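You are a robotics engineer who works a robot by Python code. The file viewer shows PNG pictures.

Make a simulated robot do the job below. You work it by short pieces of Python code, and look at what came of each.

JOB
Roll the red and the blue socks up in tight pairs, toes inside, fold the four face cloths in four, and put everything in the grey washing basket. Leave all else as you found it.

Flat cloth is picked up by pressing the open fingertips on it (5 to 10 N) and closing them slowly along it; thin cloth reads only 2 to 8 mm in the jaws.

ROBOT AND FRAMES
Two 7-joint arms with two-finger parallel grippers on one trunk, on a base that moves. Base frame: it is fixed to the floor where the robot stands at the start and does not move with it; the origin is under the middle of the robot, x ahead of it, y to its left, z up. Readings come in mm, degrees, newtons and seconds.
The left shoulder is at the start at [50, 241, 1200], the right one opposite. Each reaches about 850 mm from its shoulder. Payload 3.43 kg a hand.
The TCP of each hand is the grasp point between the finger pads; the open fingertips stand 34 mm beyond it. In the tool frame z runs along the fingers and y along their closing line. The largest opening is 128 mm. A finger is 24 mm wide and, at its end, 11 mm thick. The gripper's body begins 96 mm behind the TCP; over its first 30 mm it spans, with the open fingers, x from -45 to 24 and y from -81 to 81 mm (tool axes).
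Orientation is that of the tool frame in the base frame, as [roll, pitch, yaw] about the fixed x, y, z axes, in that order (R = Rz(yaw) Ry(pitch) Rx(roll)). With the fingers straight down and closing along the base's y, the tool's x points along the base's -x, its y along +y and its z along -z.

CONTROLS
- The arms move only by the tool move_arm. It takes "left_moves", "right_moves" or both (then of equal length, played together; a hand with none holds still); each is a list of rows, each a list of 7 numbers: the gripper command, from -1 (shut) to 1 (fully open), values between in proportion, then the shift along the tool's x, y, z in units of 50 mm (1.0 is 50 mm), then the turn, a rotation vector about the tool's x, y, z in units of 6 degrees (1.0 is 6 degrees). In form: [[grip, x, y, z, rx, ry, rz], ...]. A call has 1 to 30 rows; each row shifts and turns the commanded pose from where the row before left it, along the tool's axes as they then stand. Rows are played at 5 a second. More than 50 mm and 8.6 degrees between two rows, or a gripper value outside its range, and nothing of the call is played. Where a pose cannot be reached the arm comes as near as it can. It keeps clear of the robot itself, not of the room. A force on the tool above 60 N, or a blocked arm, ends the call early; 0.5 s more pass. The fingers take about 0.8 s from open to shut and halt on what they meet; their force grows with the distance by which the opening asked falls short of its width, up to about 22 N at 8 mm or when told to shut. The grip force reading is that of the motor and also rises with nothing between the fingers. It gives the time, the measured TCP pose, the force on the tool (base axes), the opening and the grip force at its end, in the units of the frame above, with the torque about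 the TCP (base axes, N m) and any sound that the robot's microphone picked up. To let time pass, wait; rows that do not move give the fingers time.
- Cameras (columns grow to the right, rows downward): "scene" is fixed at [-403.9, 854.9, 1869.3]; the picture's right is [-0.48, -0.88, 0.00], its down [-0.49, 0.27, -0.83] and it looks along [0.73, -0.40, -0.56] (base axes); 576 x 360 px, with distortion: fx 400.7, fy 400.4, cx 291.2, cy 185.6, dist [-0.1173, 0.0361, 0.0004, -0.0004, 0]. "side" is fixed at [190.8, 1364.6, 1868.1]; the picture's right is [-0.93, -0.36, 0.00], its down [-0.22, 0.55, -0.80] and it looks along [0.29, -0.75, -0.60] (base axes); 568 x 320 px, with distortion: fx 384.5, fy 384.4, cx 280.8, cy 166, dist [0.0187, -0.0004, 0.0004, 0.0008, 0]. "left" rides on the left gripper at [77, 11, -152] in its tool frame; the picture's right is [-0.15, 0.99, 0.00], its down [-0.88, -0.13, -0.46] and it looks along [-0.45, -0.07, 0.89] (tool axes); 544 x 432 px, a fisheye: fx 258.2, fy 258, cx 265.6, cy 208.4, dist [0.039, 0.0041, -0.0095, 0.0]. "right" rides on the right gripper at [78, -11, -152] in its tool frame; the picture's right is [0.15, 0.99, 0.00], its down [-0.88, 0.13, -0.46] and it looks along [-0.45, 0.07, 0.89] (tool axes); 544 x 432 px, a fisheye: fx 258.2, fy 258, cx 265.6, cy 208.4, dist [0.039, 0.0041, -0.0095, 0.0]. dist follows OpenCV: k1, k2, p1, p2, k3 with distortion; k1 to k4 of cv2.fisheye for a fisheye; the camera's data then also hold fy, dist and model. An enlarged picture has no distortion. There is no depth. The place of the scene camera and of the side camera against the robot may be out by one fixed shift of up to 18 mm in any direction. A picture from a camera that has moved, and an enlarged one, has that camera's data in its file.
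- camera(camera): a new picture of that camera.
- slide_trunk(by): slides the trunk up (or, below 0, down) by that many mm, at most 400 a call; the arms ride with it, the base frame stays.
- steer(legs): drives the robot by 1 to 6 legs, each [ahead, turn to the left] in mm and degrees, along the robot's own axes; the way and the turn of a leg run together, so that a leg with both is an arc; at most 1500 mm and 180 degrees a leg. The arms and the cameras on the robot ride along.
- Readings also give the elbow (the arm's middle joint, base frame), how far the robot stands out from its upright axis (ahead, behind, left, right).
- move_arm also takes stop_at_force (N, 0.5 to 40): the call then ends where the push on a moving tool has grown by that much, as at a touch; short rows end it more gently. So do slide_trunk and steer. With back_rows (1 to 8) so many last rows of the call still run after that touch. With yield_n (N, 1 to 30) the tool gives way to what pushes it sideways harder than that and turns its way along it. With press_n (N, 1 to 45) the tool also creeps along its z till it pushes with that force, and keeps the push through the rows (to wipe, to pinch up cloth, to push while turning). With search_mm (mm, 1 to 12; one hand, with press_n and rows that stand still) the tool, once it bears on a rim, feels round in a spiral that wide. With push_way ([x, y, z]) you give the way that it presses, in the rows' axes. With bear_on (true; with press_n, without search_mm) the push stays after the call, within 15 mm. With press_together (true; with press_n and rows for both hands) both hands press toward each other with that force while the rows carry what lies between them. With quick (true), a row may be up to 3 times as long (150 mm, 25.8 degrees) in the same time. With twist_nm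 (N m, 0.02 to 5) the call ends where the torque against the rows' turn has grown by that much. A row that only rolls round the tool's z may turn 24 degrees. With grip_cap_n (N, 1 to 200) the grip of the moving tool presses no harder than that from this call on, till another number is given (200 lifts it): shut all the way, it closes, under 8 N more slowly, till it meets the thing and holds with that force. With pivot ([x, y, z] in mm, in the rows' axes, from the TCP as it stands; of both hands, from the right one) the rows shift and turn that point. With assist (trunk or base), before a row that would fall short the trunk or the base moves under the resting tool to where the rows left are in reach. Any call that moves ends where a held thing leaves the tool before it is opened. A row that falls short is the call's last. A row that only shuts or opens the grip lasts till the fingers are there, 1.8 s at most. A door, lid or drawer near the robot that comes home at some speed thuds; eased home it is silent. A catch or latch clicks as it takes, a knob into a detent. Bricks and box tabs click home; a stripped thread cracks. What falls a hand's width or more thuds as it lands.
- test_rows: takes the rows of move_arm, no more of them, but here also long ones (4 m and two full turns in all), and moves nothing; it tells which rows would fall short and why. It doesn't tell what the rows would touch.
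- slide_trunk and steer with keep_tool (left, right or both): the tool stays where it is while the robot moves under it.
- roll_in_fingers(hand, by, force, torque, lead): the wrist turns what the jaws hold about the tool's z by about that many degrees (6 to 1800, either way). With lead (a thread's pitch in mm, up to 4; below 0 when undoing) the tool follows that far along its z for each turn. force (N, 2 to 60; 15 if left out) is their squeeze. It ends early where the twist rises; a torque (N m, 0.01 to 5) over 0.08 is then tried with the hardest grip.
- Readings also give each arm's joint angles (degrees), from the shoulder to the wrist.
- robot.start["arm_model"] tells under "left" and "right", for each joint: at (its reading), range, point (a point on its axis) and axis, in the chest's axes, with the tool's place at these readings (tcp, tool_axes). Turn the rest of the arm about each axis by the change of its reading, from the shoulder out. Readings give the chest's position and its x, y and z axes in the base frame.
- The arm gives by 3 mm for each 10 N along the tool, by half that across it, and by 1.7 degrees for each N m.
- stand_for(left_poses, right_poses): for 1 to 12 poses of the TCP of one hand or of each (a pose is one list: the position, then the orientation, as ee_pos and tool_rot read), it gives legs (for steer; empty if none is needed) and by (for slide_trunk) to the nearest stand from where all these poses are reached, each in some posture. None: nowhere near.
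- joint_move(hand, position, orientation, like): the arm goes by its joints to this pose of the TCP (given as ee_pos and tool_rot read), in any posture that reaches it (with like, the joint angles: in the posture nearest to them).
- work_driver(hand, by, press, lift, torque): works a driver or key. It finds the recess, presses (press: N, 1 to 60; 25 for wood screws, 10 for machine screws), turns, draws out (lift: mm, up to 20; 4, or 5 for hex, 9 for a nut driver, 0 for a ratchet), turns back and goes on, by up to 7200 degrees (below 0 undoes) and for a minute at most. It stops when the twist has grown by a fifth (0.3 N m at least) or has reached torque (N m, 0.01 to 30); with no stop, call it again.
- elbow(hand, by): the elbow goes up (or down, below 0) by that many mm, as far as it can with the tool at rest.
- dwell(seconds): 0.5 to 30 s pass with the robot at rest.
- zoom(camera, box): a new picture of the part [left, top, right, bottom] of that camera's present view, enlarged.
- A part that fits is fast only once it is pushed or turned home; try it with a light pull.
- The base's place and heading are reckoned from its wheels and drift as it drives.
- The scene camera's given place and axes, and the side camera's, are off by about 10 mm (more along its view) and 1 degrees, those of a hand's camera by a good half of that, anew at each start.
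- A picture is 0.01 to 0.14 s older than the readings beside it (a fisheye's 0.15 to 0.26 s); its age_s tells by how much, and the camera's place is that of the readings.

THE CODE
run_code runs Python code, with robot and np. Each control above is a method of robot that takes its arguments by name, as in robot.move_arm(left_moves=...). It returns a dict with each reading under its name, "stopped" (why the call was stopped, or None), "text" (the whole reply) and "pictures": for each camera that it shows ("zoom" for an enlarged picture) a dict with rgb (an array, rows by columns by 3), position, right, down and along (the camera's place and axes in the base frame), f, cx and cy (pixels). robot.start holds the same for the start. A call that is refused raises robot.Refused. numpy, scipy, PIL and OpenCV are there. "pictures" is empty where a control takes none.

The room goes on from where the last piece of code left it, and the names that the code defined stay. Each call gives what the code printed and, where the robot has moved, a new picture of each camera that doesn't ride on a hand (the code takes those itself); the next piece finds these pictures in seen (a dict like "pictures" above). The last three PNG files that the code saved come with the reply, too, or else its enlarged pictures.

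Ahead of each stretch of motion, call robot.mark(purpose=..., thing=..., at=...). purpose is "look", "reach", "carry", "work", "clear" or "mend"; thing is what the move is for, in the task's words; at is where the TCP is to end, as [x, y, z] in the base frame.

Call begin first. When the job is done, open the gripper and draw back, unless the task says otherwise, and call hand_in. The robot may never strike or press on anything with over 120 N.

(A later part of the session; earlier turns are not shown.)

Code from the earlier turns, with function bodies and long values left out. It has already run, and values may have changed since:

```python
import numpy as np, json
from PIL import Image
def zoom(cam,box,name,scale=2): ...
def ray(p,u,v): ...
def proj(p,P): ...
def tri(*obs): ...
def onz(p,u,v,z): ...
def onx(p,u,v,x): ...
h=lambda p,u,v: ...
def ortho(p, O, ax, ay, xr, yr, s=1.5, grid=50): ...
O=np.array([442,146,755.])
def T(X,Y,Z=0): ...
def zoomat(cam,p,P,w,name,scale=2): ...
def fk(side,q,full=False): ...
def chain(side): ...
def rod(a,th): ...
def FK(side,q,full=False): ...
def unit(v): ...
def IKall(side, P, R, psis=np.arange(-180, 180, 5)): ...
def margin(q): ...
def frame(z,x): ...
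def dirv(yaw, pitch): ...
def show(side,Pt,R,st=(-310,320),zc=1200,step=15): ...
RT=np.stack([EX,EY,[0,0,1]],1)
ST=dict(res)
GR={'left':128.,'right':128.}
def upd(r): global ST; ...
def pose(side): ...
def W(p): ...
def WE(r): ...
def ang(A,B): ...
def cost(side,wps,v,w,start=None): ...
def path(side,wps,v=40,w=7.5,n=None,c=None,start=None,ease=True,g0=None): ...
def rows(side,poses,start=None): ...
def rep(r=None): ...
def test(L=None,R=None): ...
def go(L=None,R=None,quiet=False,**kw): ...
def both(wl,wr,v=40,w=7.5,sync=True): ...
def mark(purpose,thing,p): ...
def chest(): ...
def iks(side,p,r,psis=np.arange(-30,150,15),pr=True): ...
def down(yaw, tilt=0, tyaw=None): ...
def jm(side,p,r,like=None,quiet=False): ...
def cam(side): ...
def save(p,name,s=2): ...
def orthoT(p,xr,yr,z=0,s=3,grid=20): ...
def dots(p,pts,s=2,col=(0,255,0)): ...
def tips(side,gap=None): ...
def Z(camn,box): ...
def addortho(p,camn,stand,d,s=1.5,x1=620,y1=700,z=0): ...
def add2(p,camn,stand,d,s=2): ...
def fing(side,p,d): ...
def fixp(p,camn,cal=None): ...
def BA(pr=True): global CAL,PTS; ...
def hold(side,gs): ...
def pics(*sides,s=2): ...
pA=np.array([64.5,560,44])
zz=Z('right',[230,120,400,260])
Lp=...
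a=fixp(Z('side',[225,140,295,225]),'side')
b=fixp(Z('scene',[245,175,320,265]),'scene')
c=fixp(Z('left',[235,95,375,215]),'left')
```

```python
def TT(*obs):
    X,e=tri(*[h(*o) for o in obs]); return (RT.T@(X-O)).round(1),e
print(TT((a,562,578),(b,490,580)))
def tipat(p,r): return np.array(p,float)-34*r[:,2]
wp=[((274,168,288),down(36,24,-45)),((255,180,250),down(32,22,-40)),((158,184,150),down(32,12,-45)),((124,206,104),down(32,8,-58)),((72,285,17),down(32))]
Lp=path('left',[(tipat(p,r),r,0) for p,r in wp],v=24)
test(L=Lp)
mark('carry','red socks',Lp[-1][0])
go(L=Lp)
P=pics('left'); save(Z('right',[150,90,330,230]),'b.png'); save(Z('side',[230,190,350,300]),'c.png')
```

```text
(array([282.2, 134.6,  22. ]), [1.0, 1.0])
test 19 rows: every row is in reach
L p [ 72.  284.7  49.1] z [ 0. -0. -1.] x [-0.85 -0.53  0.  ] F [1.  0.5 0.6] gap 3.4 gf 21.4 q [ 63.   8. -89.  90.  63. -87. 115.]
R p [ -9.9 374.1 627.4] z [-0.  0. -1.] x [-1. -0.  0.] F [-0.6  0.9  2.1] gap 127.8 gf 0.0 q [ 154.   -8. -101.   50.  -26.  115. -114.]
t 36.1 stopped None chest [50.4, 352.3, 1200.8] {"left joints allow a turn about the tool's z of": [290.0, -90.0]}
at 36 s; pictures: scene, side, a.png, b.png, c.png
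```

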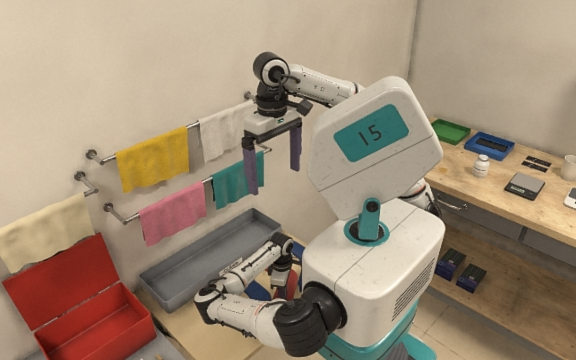

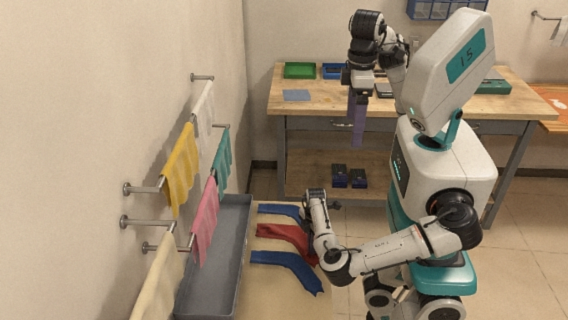

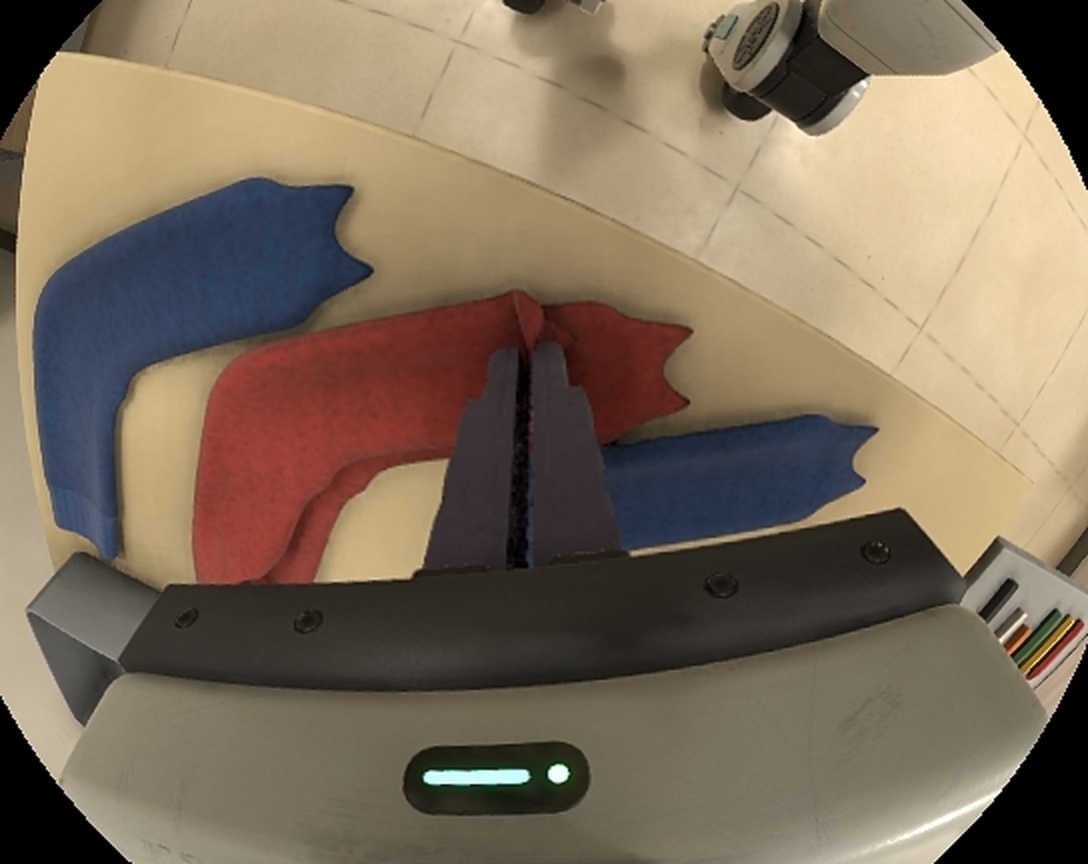

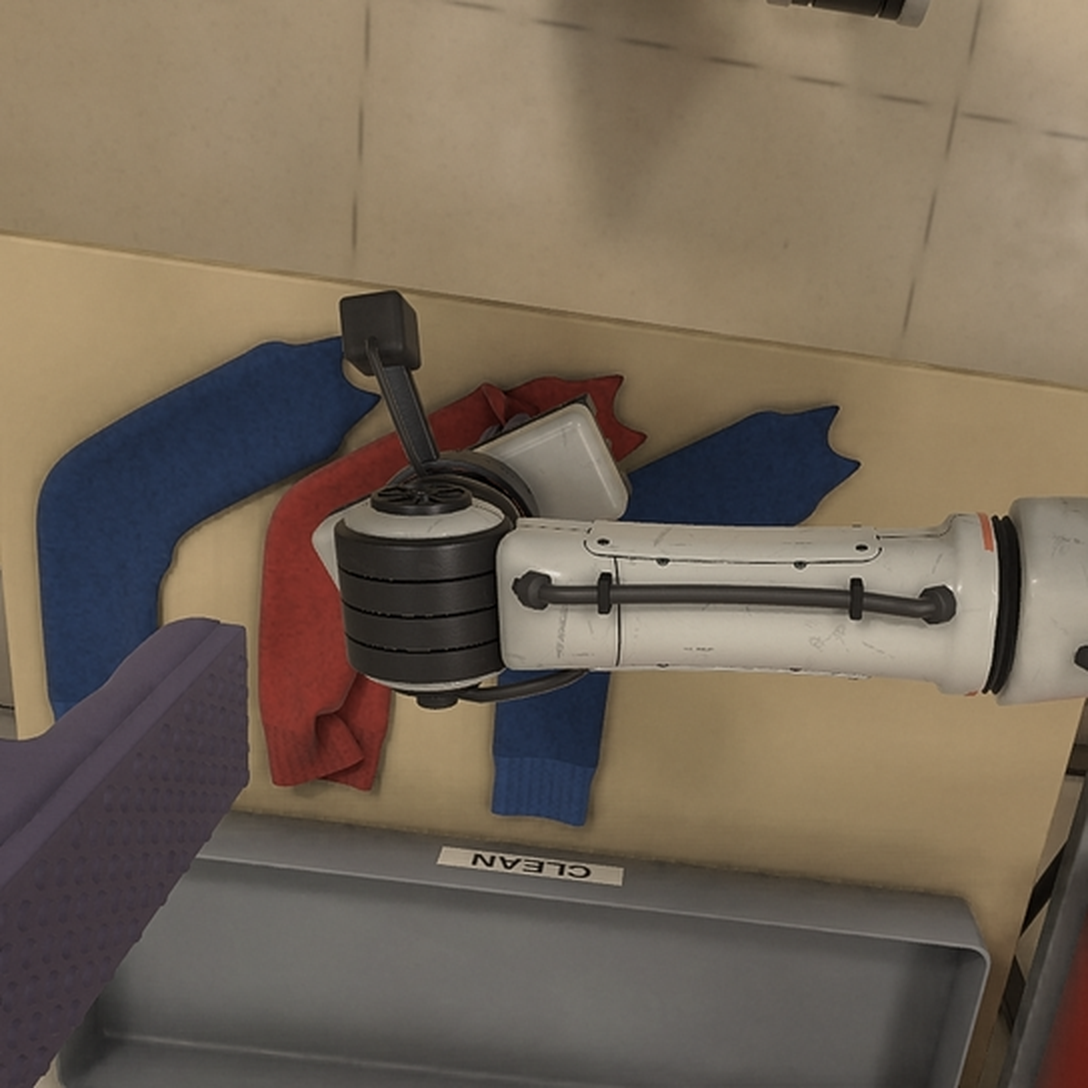

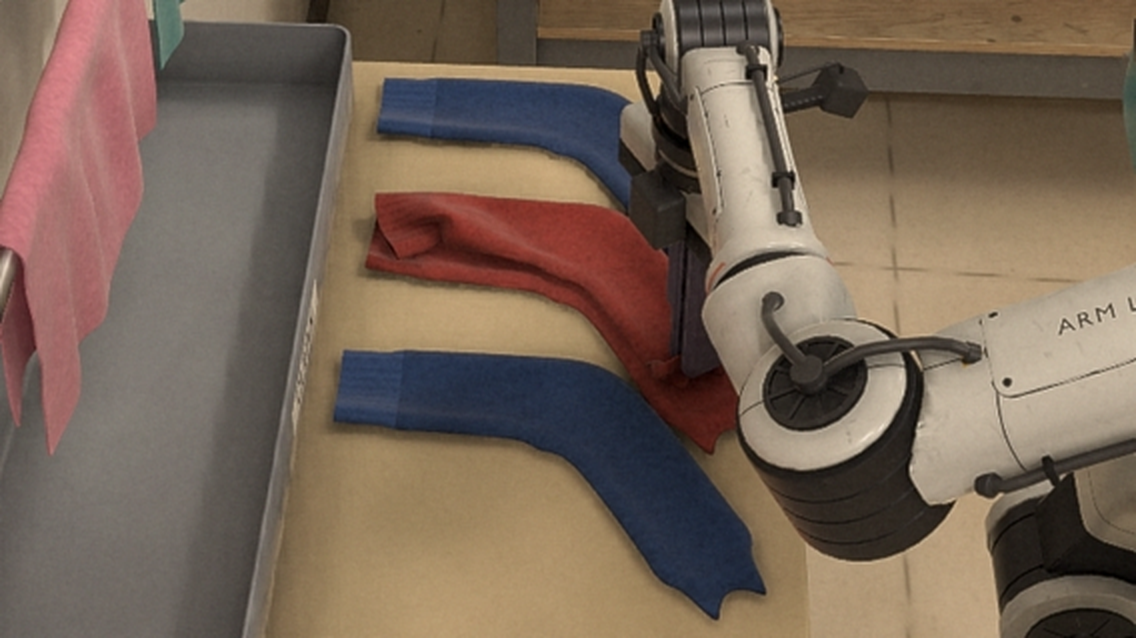

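```python
f=np.array([0.53,-0.85,0]); av=np.array([0.85,0.53,0])
p,r=pose('left')
mark('clear','red socks',[150,480,300])
Lp=[(p+[0,0,-2.5]-f*d/2,down(32),d) for d in (6,14,22,30,34,34)]
go(L=Lp,quiet=True)
p,r=pose('left')
Lp=path('left',[(p+[0,0,45],down(32),40),([110,390,200],down(34,12,-58),70),([150,480,300],down(35,25,-58),80)],v=40)
go(L=Lp)
P=pics('left'); zr=fixp(Z('right',[150,90,330,230]),'right'); save(zr,'b.png')
Image.fromarray(orthoT(zr,(-10,320),(100,420),z=6)).save('c.png')
```

```text
L p [149.5 481.3 300.2] z [ 0.22 -0.36 -0.91] x [-0.82 -0.57  0.02] F [-0.4  0.2  0.7] gap 78.5 gf 0.1 q [ 75.  53. -58. 114.  89. -86.  94.]
R p [ -9.8 374.  627.4] z [-0.  0. -1.] x [-1. -0.  0.] F [-1.   0.6  1.3] gap 127.8 gf 0.0 q [ 154.   -7. -101.   50.  -26.  115. -114.]
t 39.9 stopped None chest [50.5, 352.1, 1201.1] {"left joints allow a turn about the tool's z of": [260.0, -70.0]}
at 40 s; pictures: scene, side, a.png, b.png, c.png
```

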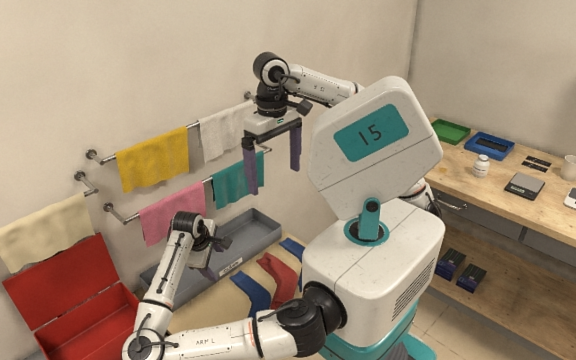

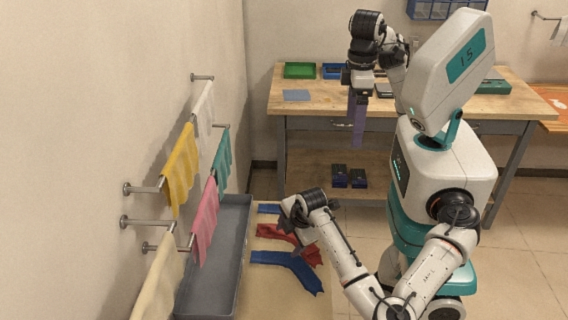

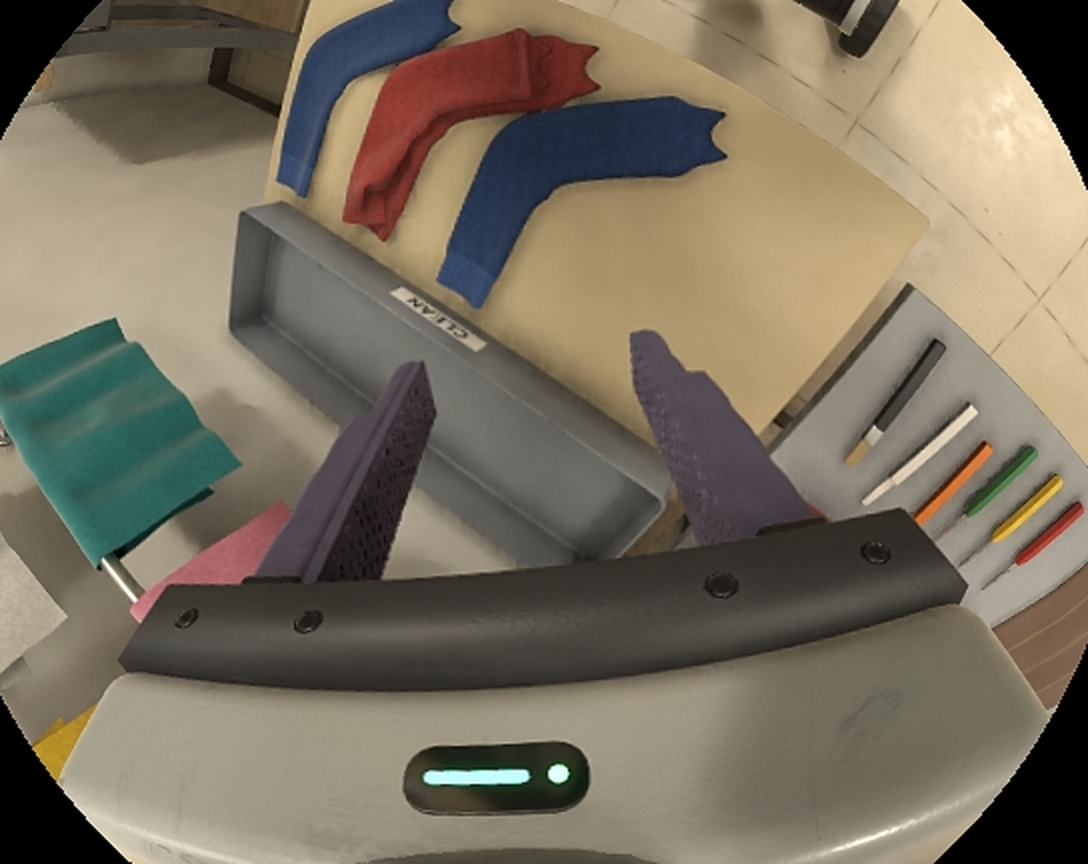

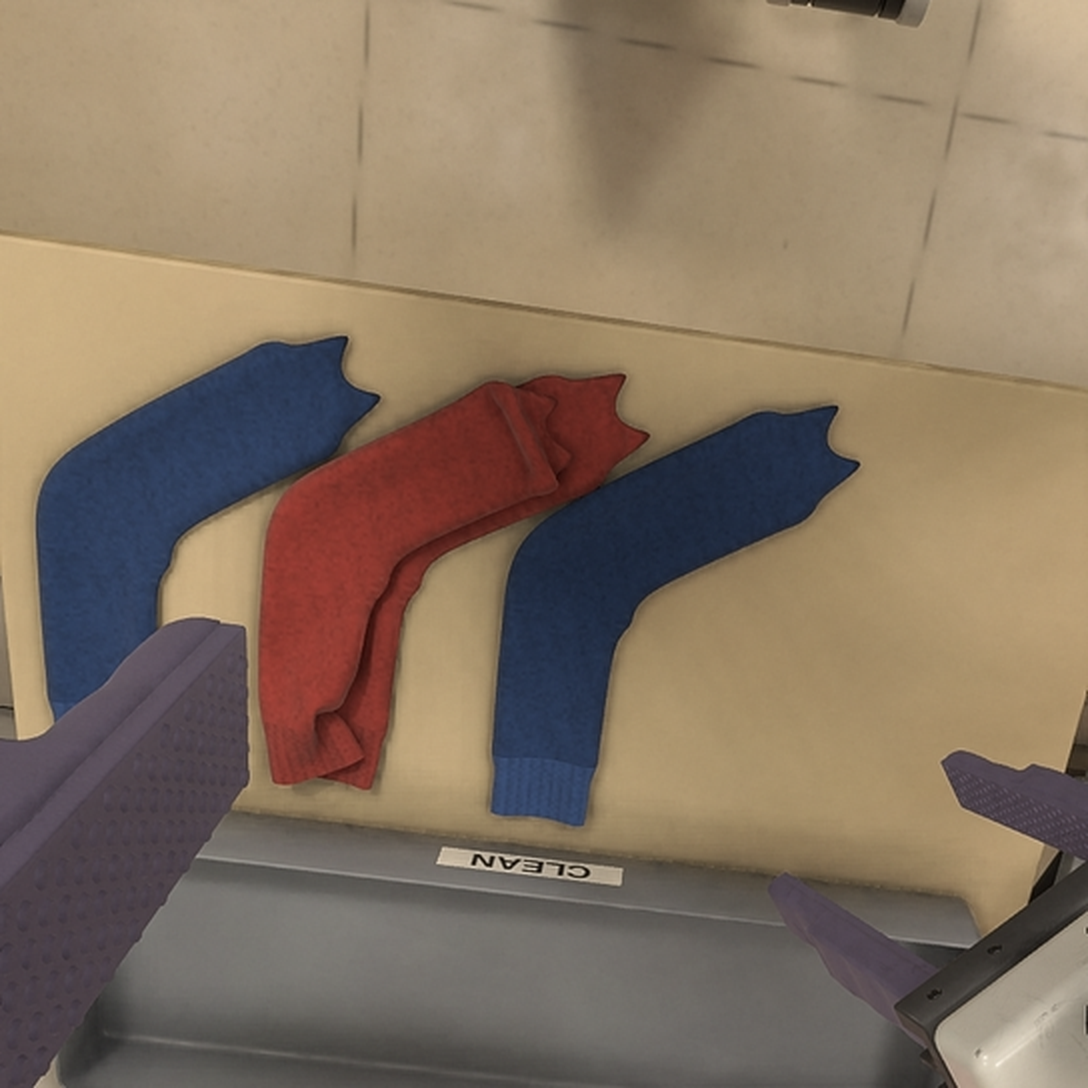

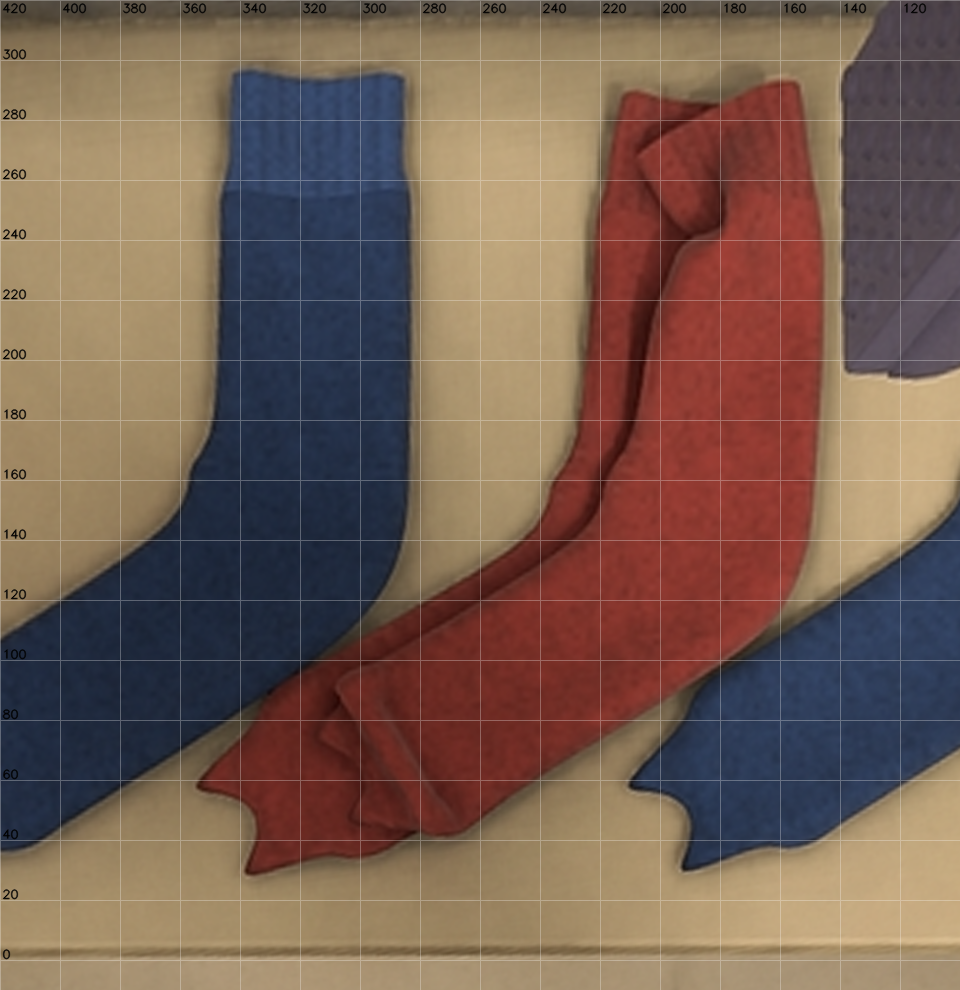

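```python
save(Z('side',[320,10,415,110]),'a.png'); save(Z('side',[270,180,365,270]),'b.png'); save(Z('scene',[225,50,321,200]),'c.png')
```

```text
at 40 s; pictures: a.png, b.png, c.png
```

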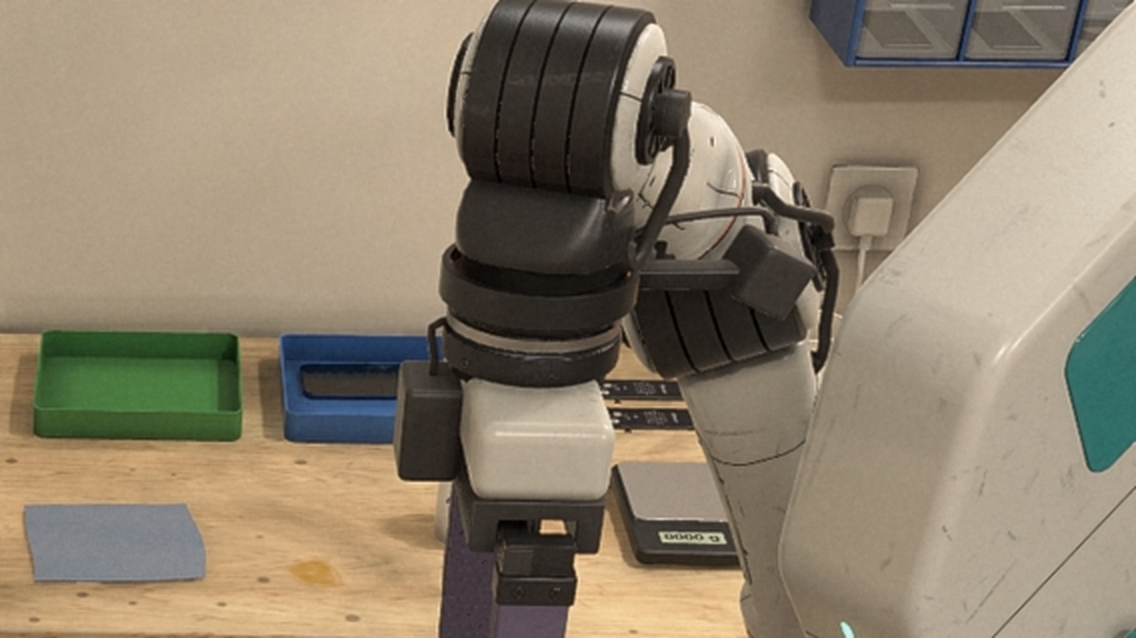

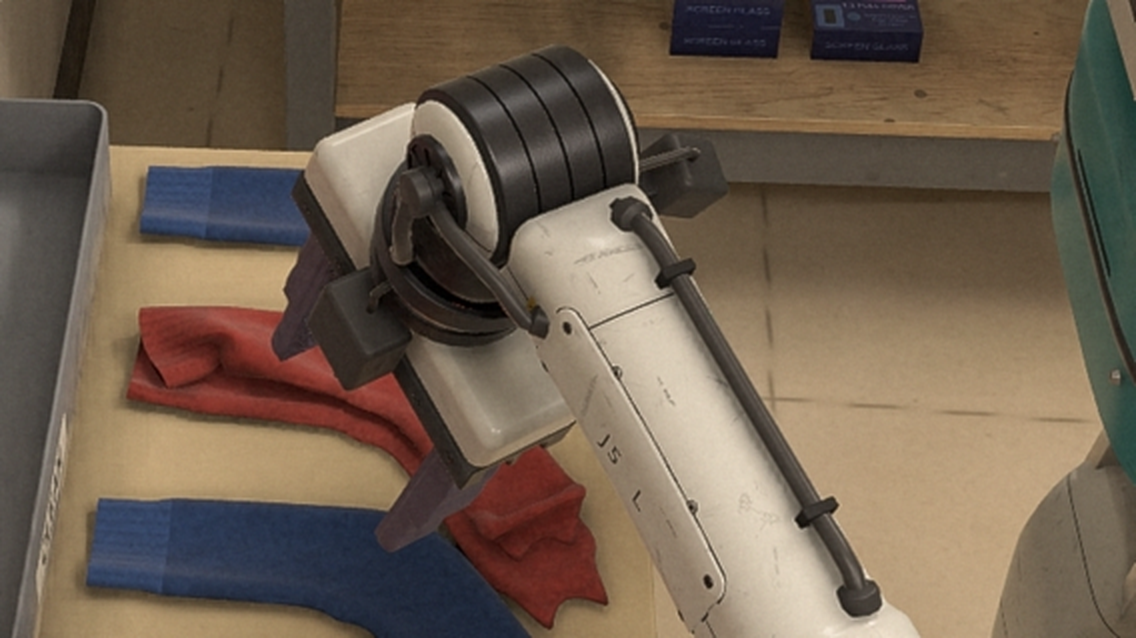

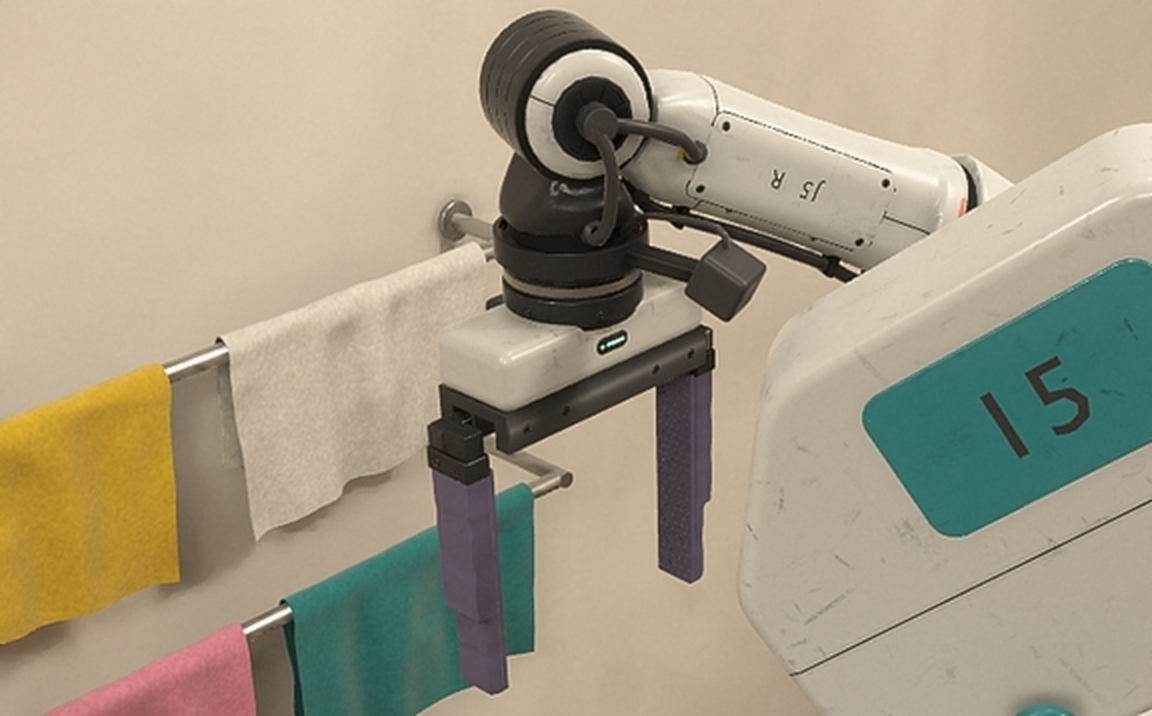

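```python
def flat(yaw,pitch,roll=0):
    # fingers near level, camera up; roll>0 turns the top to the left (winding way)
    return frame(dirv(yaw,pitch),[0,0,1])@rod([0,0,1],np.radians(-roll))
def pinchpose(Pin,gap,yaw=38,pitch=6,dh=4.5):
    r=flat(yaw,pitch,np.degrees(np.arcsin(dh/(max(gap,6)+11))))
    return np.array(Pin,float)-r@np.array([-12,max(gap,6)/2,34]),r
Pin=np.array([101.6,297.5,15])
p1,r1_=pinchpose(Pin,58); print(p1)
iks('right',p1,r1_,[0,15,30,45,60])
p0=p1+np.array([-20,-15,105]); r0=flat(38,8,0)
so=iks('right',p0,r0,[15,30,45,60])
```

```text
[ 57.49 300.75  28.58]
right [ 57.49 300.75  28.58]
    0 [-28.   4. -18. 100. 116. -21.  50.] elb [-389.   59.  165.] m 27
    0 [ -28.    4.  -18.  100.  -64.   21. -130.] elb [-389.   59.  165.] m 27
    15 [-24.  14. -29. 100. 153. -13.  22.] elb [-365.    7.  162.] m 11
    15 [ -24.   14.  -29.  100.  -27.   13. -158.] elb [-365.    7.  162.] m 14
    30 [ -17.   24.  -41.  100. -146.  -14.  -31.] elb [-328.  -38.  165.] m 18
    30 [-17.  24. -41. 100.  34.  14. 149.] elb [-328.  -38.  165.] m 23
    45 [  -8.   31.  -55.  100. -114.  -23.  -55.] elb [-282.  -72.  173.] m 44
    45 [ -8.  31. -55. 100.  66.  23. 125.] elb [-282.  -72.  173.] m 44
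    60 [  5.  36. -72. 100. -98. -34. -61.] elb [-230.  -93.  186.] m 44
    60 [  5.  36. -72. 100.  82.  34. 119.] elb [-230.  -93.  186.] m 44
right [ 37.49 285.75 133.58]
    15 [-32.  19. -26. 127.  34. -10. 146.] elb [-400.  -20.  186.] m 17
    15 [ -32.   19.  -26.  127. -146.   10.  -34.] elb [-400.  -20.  186.] m 17
    30 [ -24.   31.  -37.  127.  -42.  -11. -131.] elb [-356.  -73.  191.] m 17
    30 [-24.  31. -37. 127. 138.  11.  49.] elb [-356.  -73.  191.] m 17
    45 [ -13.   40.  -50.  127.  -64.  -22. -101.] elb [-302. -113.  203.] m 17
    45 [-13.  40. -50. 127. 116.  22.  79.] elb [-302. -113.  203.] m 17
    45 [ 167.  140.  130.  127.  -64.  -22. -101.] elb [-302. -113.  203.] m 3
    45 [167. 140. 130. 127. 116.  22.  79.] elb [-302. -113.  203.] m 3
    60 [  2.  47. -68. 127. -68. -34. -89.] elb [-240. -139.  221.] m 17
    60 [  2.  47. -68. 127. 112.  34.  91.] elb [-240. -139.  221.] m 17
at 40 s; pictures: none, as the robot has not moved
```

```python
mark('reach','red socks',p0)
try:
    jm('right',p0,r0,like=[2,47,-68,127,112,34,91])
    P=pics('right','left')
except robot.Refused as e: print('refused',e)
```

```text
L p [149.4 481.1 300. ] z [ 0.22 -0.36 -0.91] x [-0.82 -0.57  0.02] F [-0.3  0.7  1.5] gap 78.5 gf 0.0 q [ 75.  52. -58. 114.  89. -87.  94.]
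R p [ 37.1 285.6 133.4] z [ 0.78  0.61 -0.14] x [0.11 0.08 0.99] F [ 4.3 -2.1 -2.7] gap 127.8 gf 0.0 q [  1.  47. -67. 127. 112.  33.  90.]
t 45.3 stopped None chest [50.4, 352.1, 1200.7] {}
at 45 s; pictures: scene, side, a.png, b.png
```

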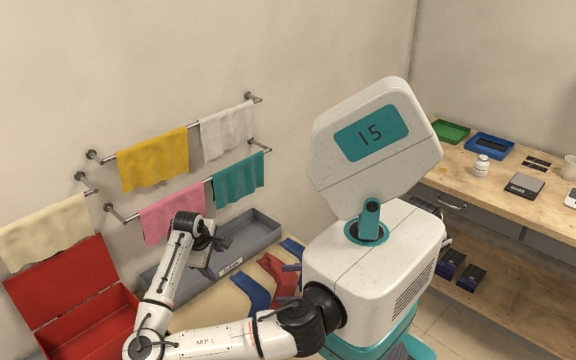

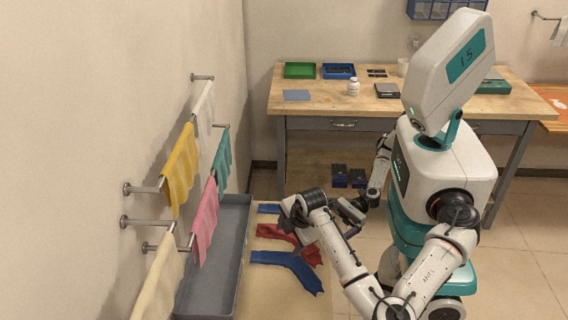

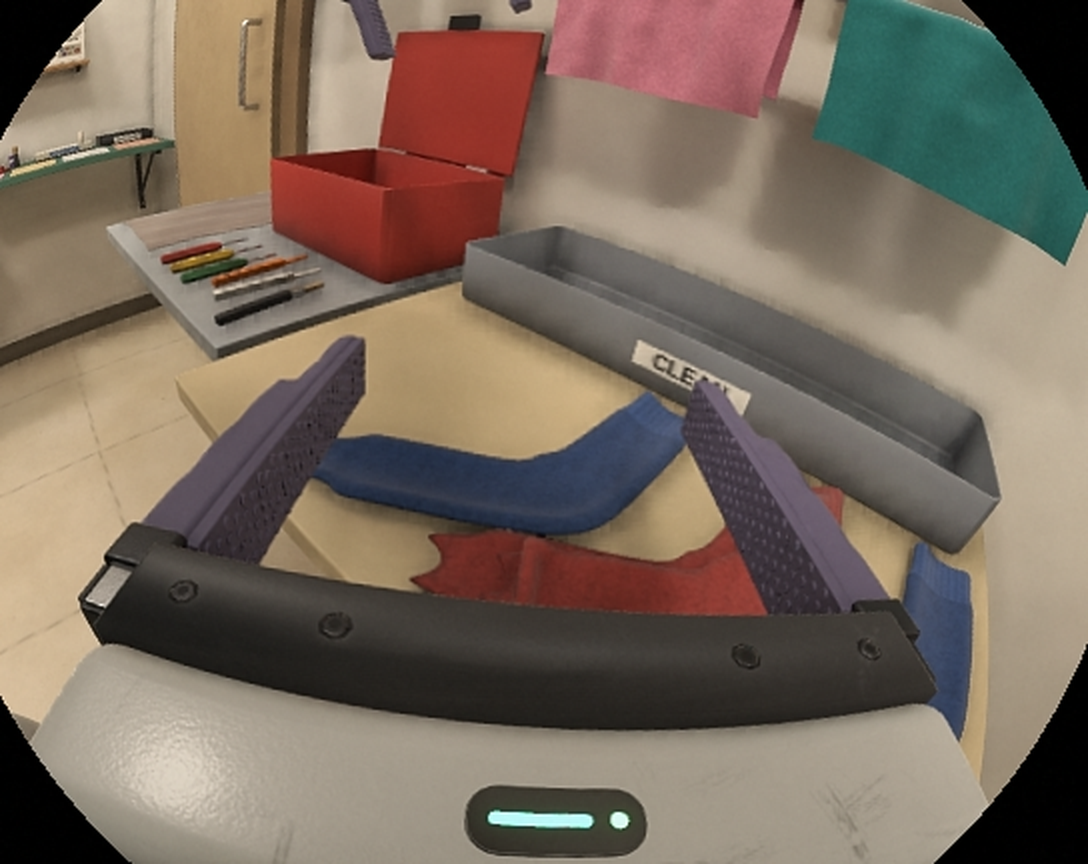

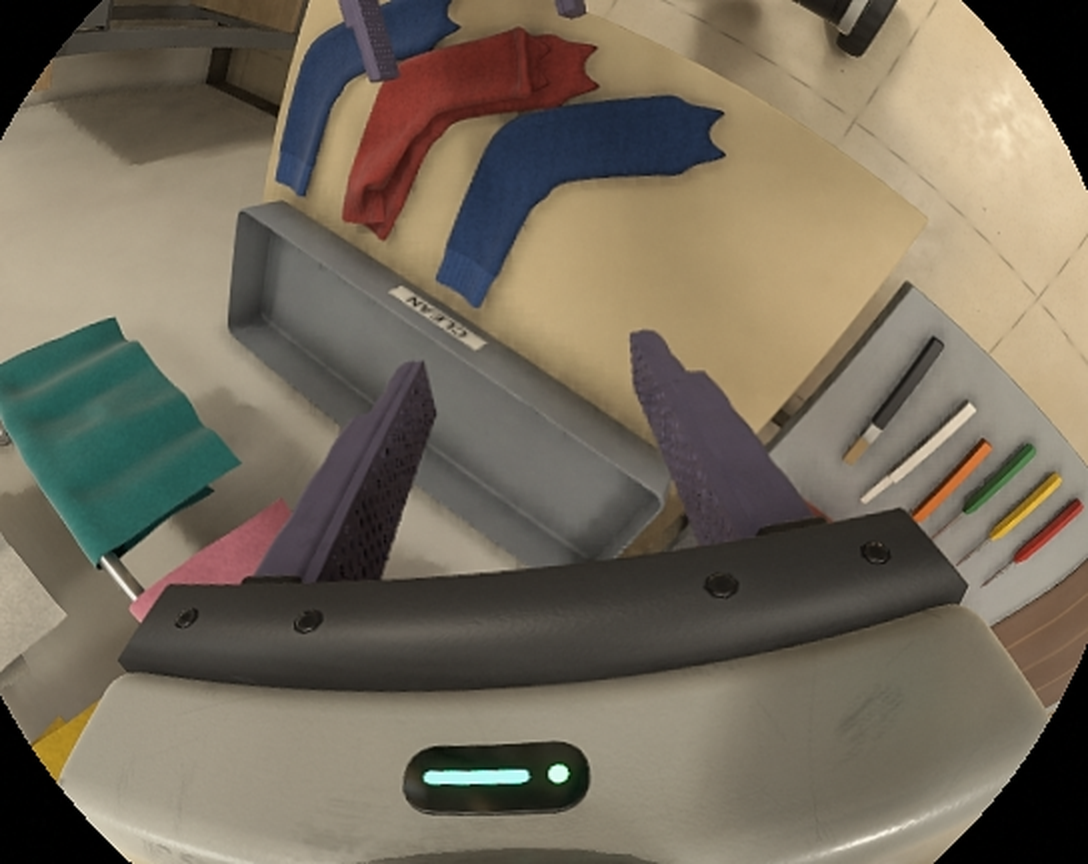

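```python
rr=cam('right'); lr_=cam('left')
add2(rr,'right',1,{'cl':(176,379),'Ba':(430,537),'Bb':(411,580),'tbl':(814,138),'pbr':(757,117),'pbl':(547,72),'tbr':(1066,265),'l1':(638,340),'l4':(632,364),'l2':(750,394)})
add2(lr_,'left',1,{'cl':(927,217),'Ba':(598,88),'Bb':(597,46),'tbl':(241,464),'tbr':(116,319),'pbr':(286,502),'b2a':(727,156),'b2b':(724,113),'l3':(401,286),'l4':(487,344),'l1':(479,352),'l2':(390,293)})
BA()
```

```text
big left cl [-2.34  2.64]
  big left r1a [-0.29  5.25]
  big left r1b [-1.05  5.74]
  big left cl [-0.36 -3.04]
  big left left1212 [-4.37 -2.95]
  big left left-1213 [-3.72  1.02]
  big right right-1217 [-3.18  4.55]
  big right l2 [ 3.08 -0.19]
  big left cl [3.67 6.02]
  big left Ba [ 4.02 -1.38]
  big left b2b [3.17 1.32]
  big left l4 [ 4.21 -0.72]
{'left': array([-0.92,  3.21,  3.02,  0.38,  0.51, -0.06]), 'right': array([ 0.06, -4.25,  5.16, -0.13,  0.04,  0.51]), 'scene': array([20.66, -8.65, -2.05, -0.22, -1.02,  0.52]), 'side': array([  9.49, -12.32, -16.28,  -0.74,  -0.09,   0.11])} [-3.23  3.85 -0.48] 1.2358058826525267
Ba [ 58.9 355.2   5.8]
Bb [ 28.8 338.1   9.3]
b1a [ 60.3 210.5  -0.9]
b1b [ 31.7 191.7   0.4]
b2a [ 57.6 470.8   1.9]
b2b [ 29.4 452.9   2.7]
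cl [  4.9 628.3   2.2]
cr [ 9.1 -2.1 -7.6]
l1 [314.2 372.7  44.3]
l2 [314.  262.7  45.2]
l3 [313.4 260.   24.9]
l4 [314.8 371.6  20.6]
ll [396.5 614.2 378.4]
lr [403.8   3.8 369.3]
lw [508.2 616.2 381.5]
pbl [390.5 573.9 258.2]
pbr [384.9 345.2 252.3]
r1a [ 57.8 340.8   0.8]
r1b [ 29.7 322.5   1.5]
r2a [ 58.2 601.8   2.8]
r2b [ 29.9 583.9   4. ]
tbl [389.1 293.9 250.5]
tbr [390.7  64.8 239. ]
ul [436.2 611.4 572.2]
ur [443.2   2.3 564.1]
uw [509.4 613.3 573. ]
ybl [430.7 581.  453.5]
at 45 s; pictures: none, as the robot has not moved
```

```python
GR['right']=128
Pin=np.array([101.6,297.5,23]); p1,r1_=pinchpose(Pin,58)
Rp_=path('right',[(p1+[-4,-3,40],r1_,58),(p1,r1_,58)],v=25)
test(R=Rp_)
mark('reach','red socks',p1-[0,0,10])
go(R=Rp_)
zr=fixp(Z('right',[180,120,360,280]),'right'); save(zr,'a.png')
zl=fixp(Z('left',[190,0,330,110]),'left'); save(zl,'b.png')
Image.fromarray(orthoT(zl,(-40,200),(180,420),z=12,s=4)).save('c.png')
```

```text
test 6 rows: every row is in reach
L p [149.5 480.9 300. ] z [ 0.22 -0.36 -0.91] x [-0.82 -0.57  0.02] F [-0.3  0.7  1.3] gap 78.5 gf 0.1 q [ 75.  52. -58. 114.  89. -87.  94.]
R p [ 57.5 301.2  36.6] z [ 0.79  0.61 -0.1 ] x [0.04 0.12 0.99] F [ 3.2 -3.3 -2.9] gap 57.5 gf 0.0 q [  3.  36. -69. 102.  83.  33. 116.]
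t 46.9 stopped None chest [50.4, 352.2, 1200.8] {"right joints allow a turn about the tool's z of": [50.0, -320.0]}
at 47 s; pictures: scene, side, a.png, b.png, c.png
```

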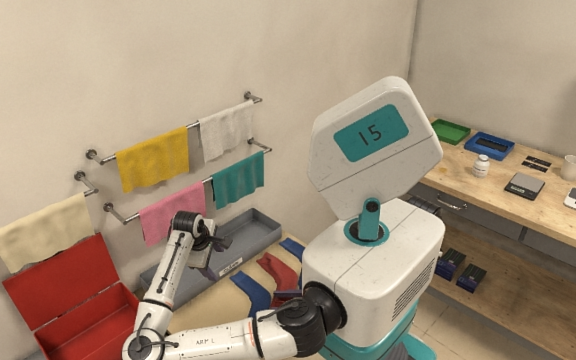

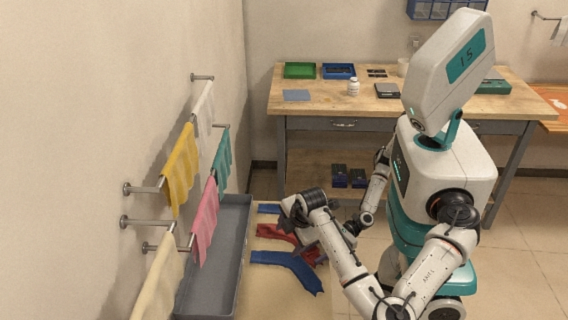

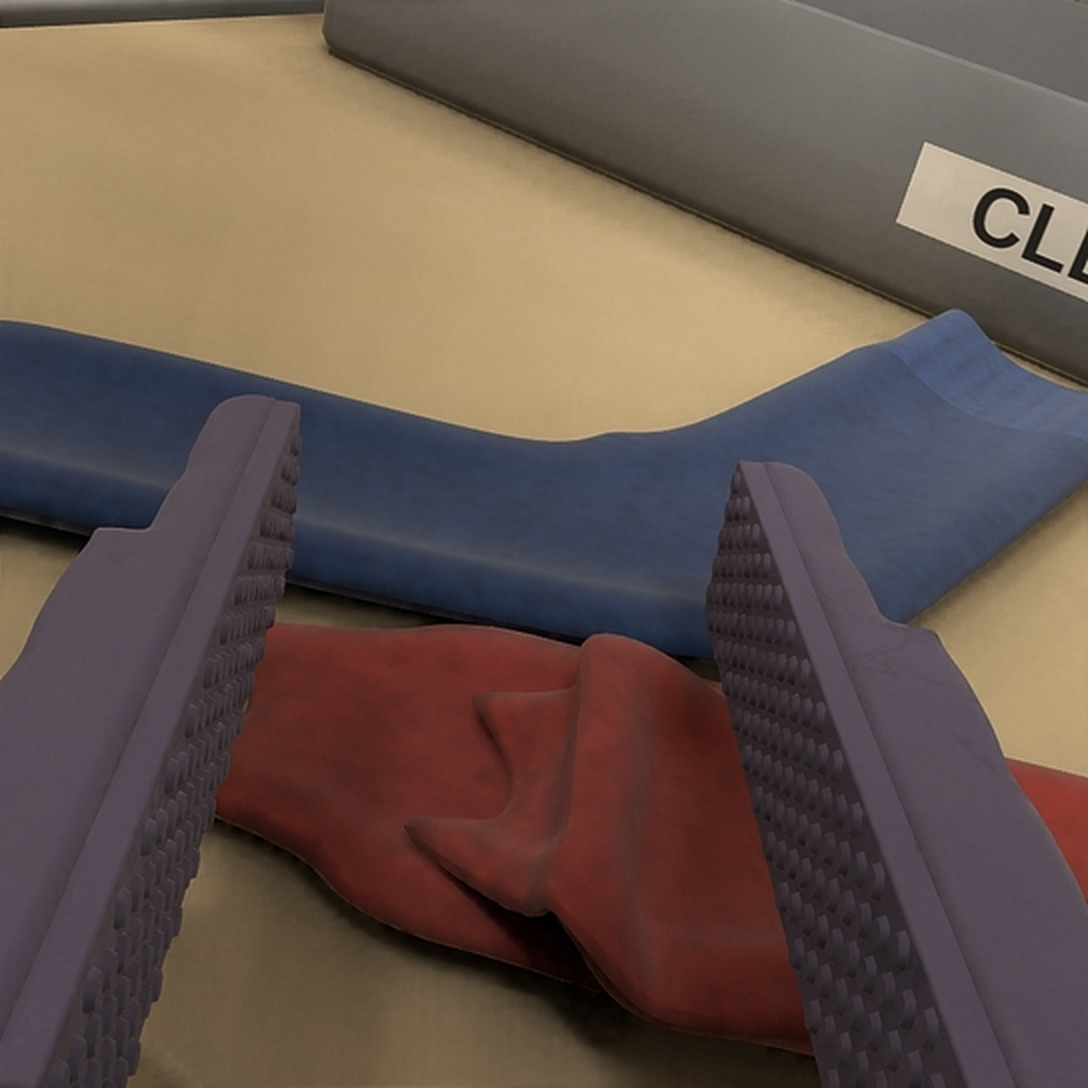

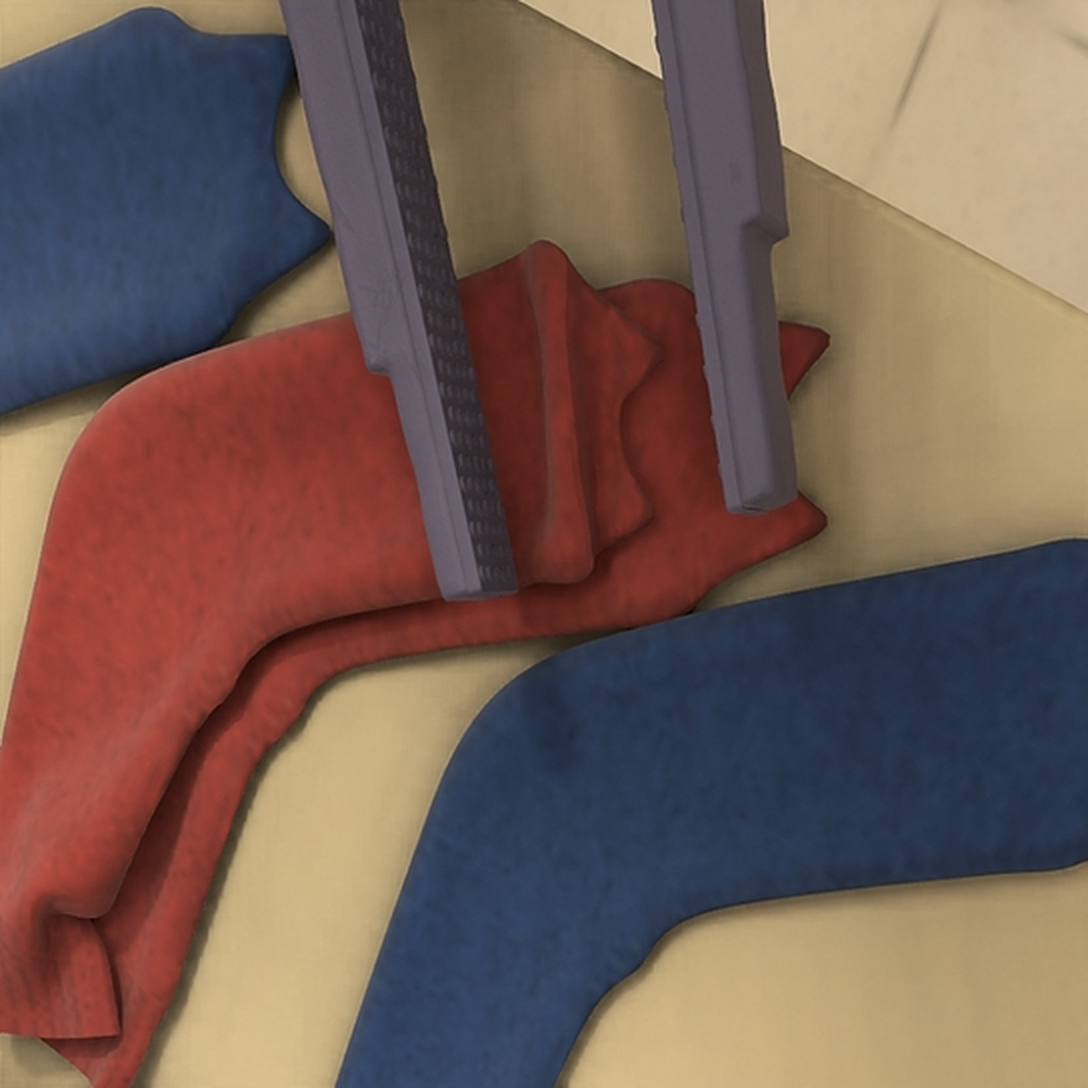

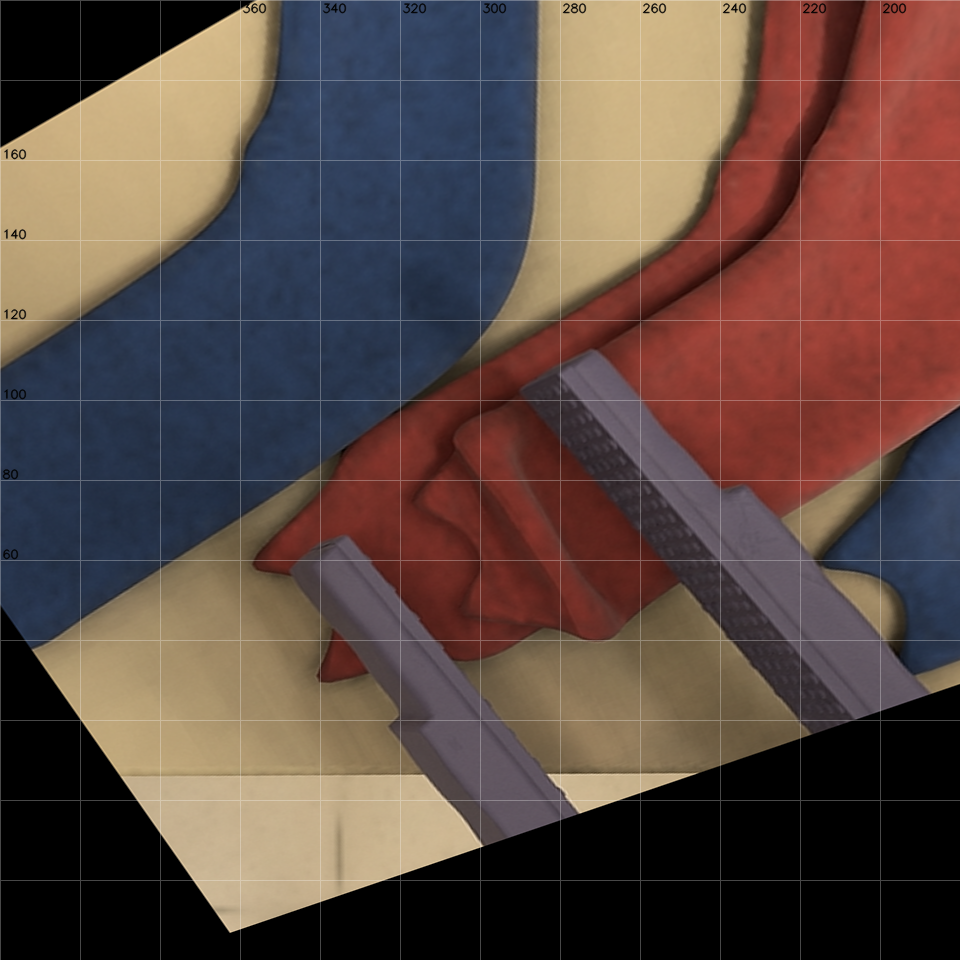

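```python
def pinpt(side='right'):
    p,r=pose(side); return p+r@np.array([-12,ST[side+'_finger_gap']/2,34])
p,r=pose('right'); pw=[float(x) for x in r.T@[0,0,-1]]
Rp_=[(p+av*2+[0,0,-3],r,58),(p+av*3+[0,0,-6],r,58)]+[(p+av*3+[0,0,-6],r,58)]*5
go(R=Rp_,press_n=5,push_way=pw); Pin=pinpt(); print(Pin)
zr=fixp(Z('right',[180,120,360,280]),'right'); save(zr,'a.png')
```

```text
L p [149.  481.  299.9] z [ 0.22 -0.36 -0.91] x [-0.82 -0.57  0.02] F [-0.3  0.8  1.3] gap 78.5 gf 0.1 q [ 75.  52. -58. 114.  89. -87.  94.]
R p [ 61.1 302.7  22.5] z [ 0.79  0.61 -0.09] x [0.03 0.1  0.99] F [ 3.2 -2.9  6.2] gap 57.5 gf 0.1 q [  4.  35. -71.  98.  78.  34. 122.]
t 48.4 stopped None chest [49.9, 351.9, 1200.8] {'left_mean force': [-0.46, 0.69, 1.35], 'right_mean force': [3.67, -1.72, 4.23], "right joints allow a turn about the tool's z of": [50.0, -280.0]}
[105.11 299.57   9.22]
at 48 s; pictures: scene, side, a.png
```

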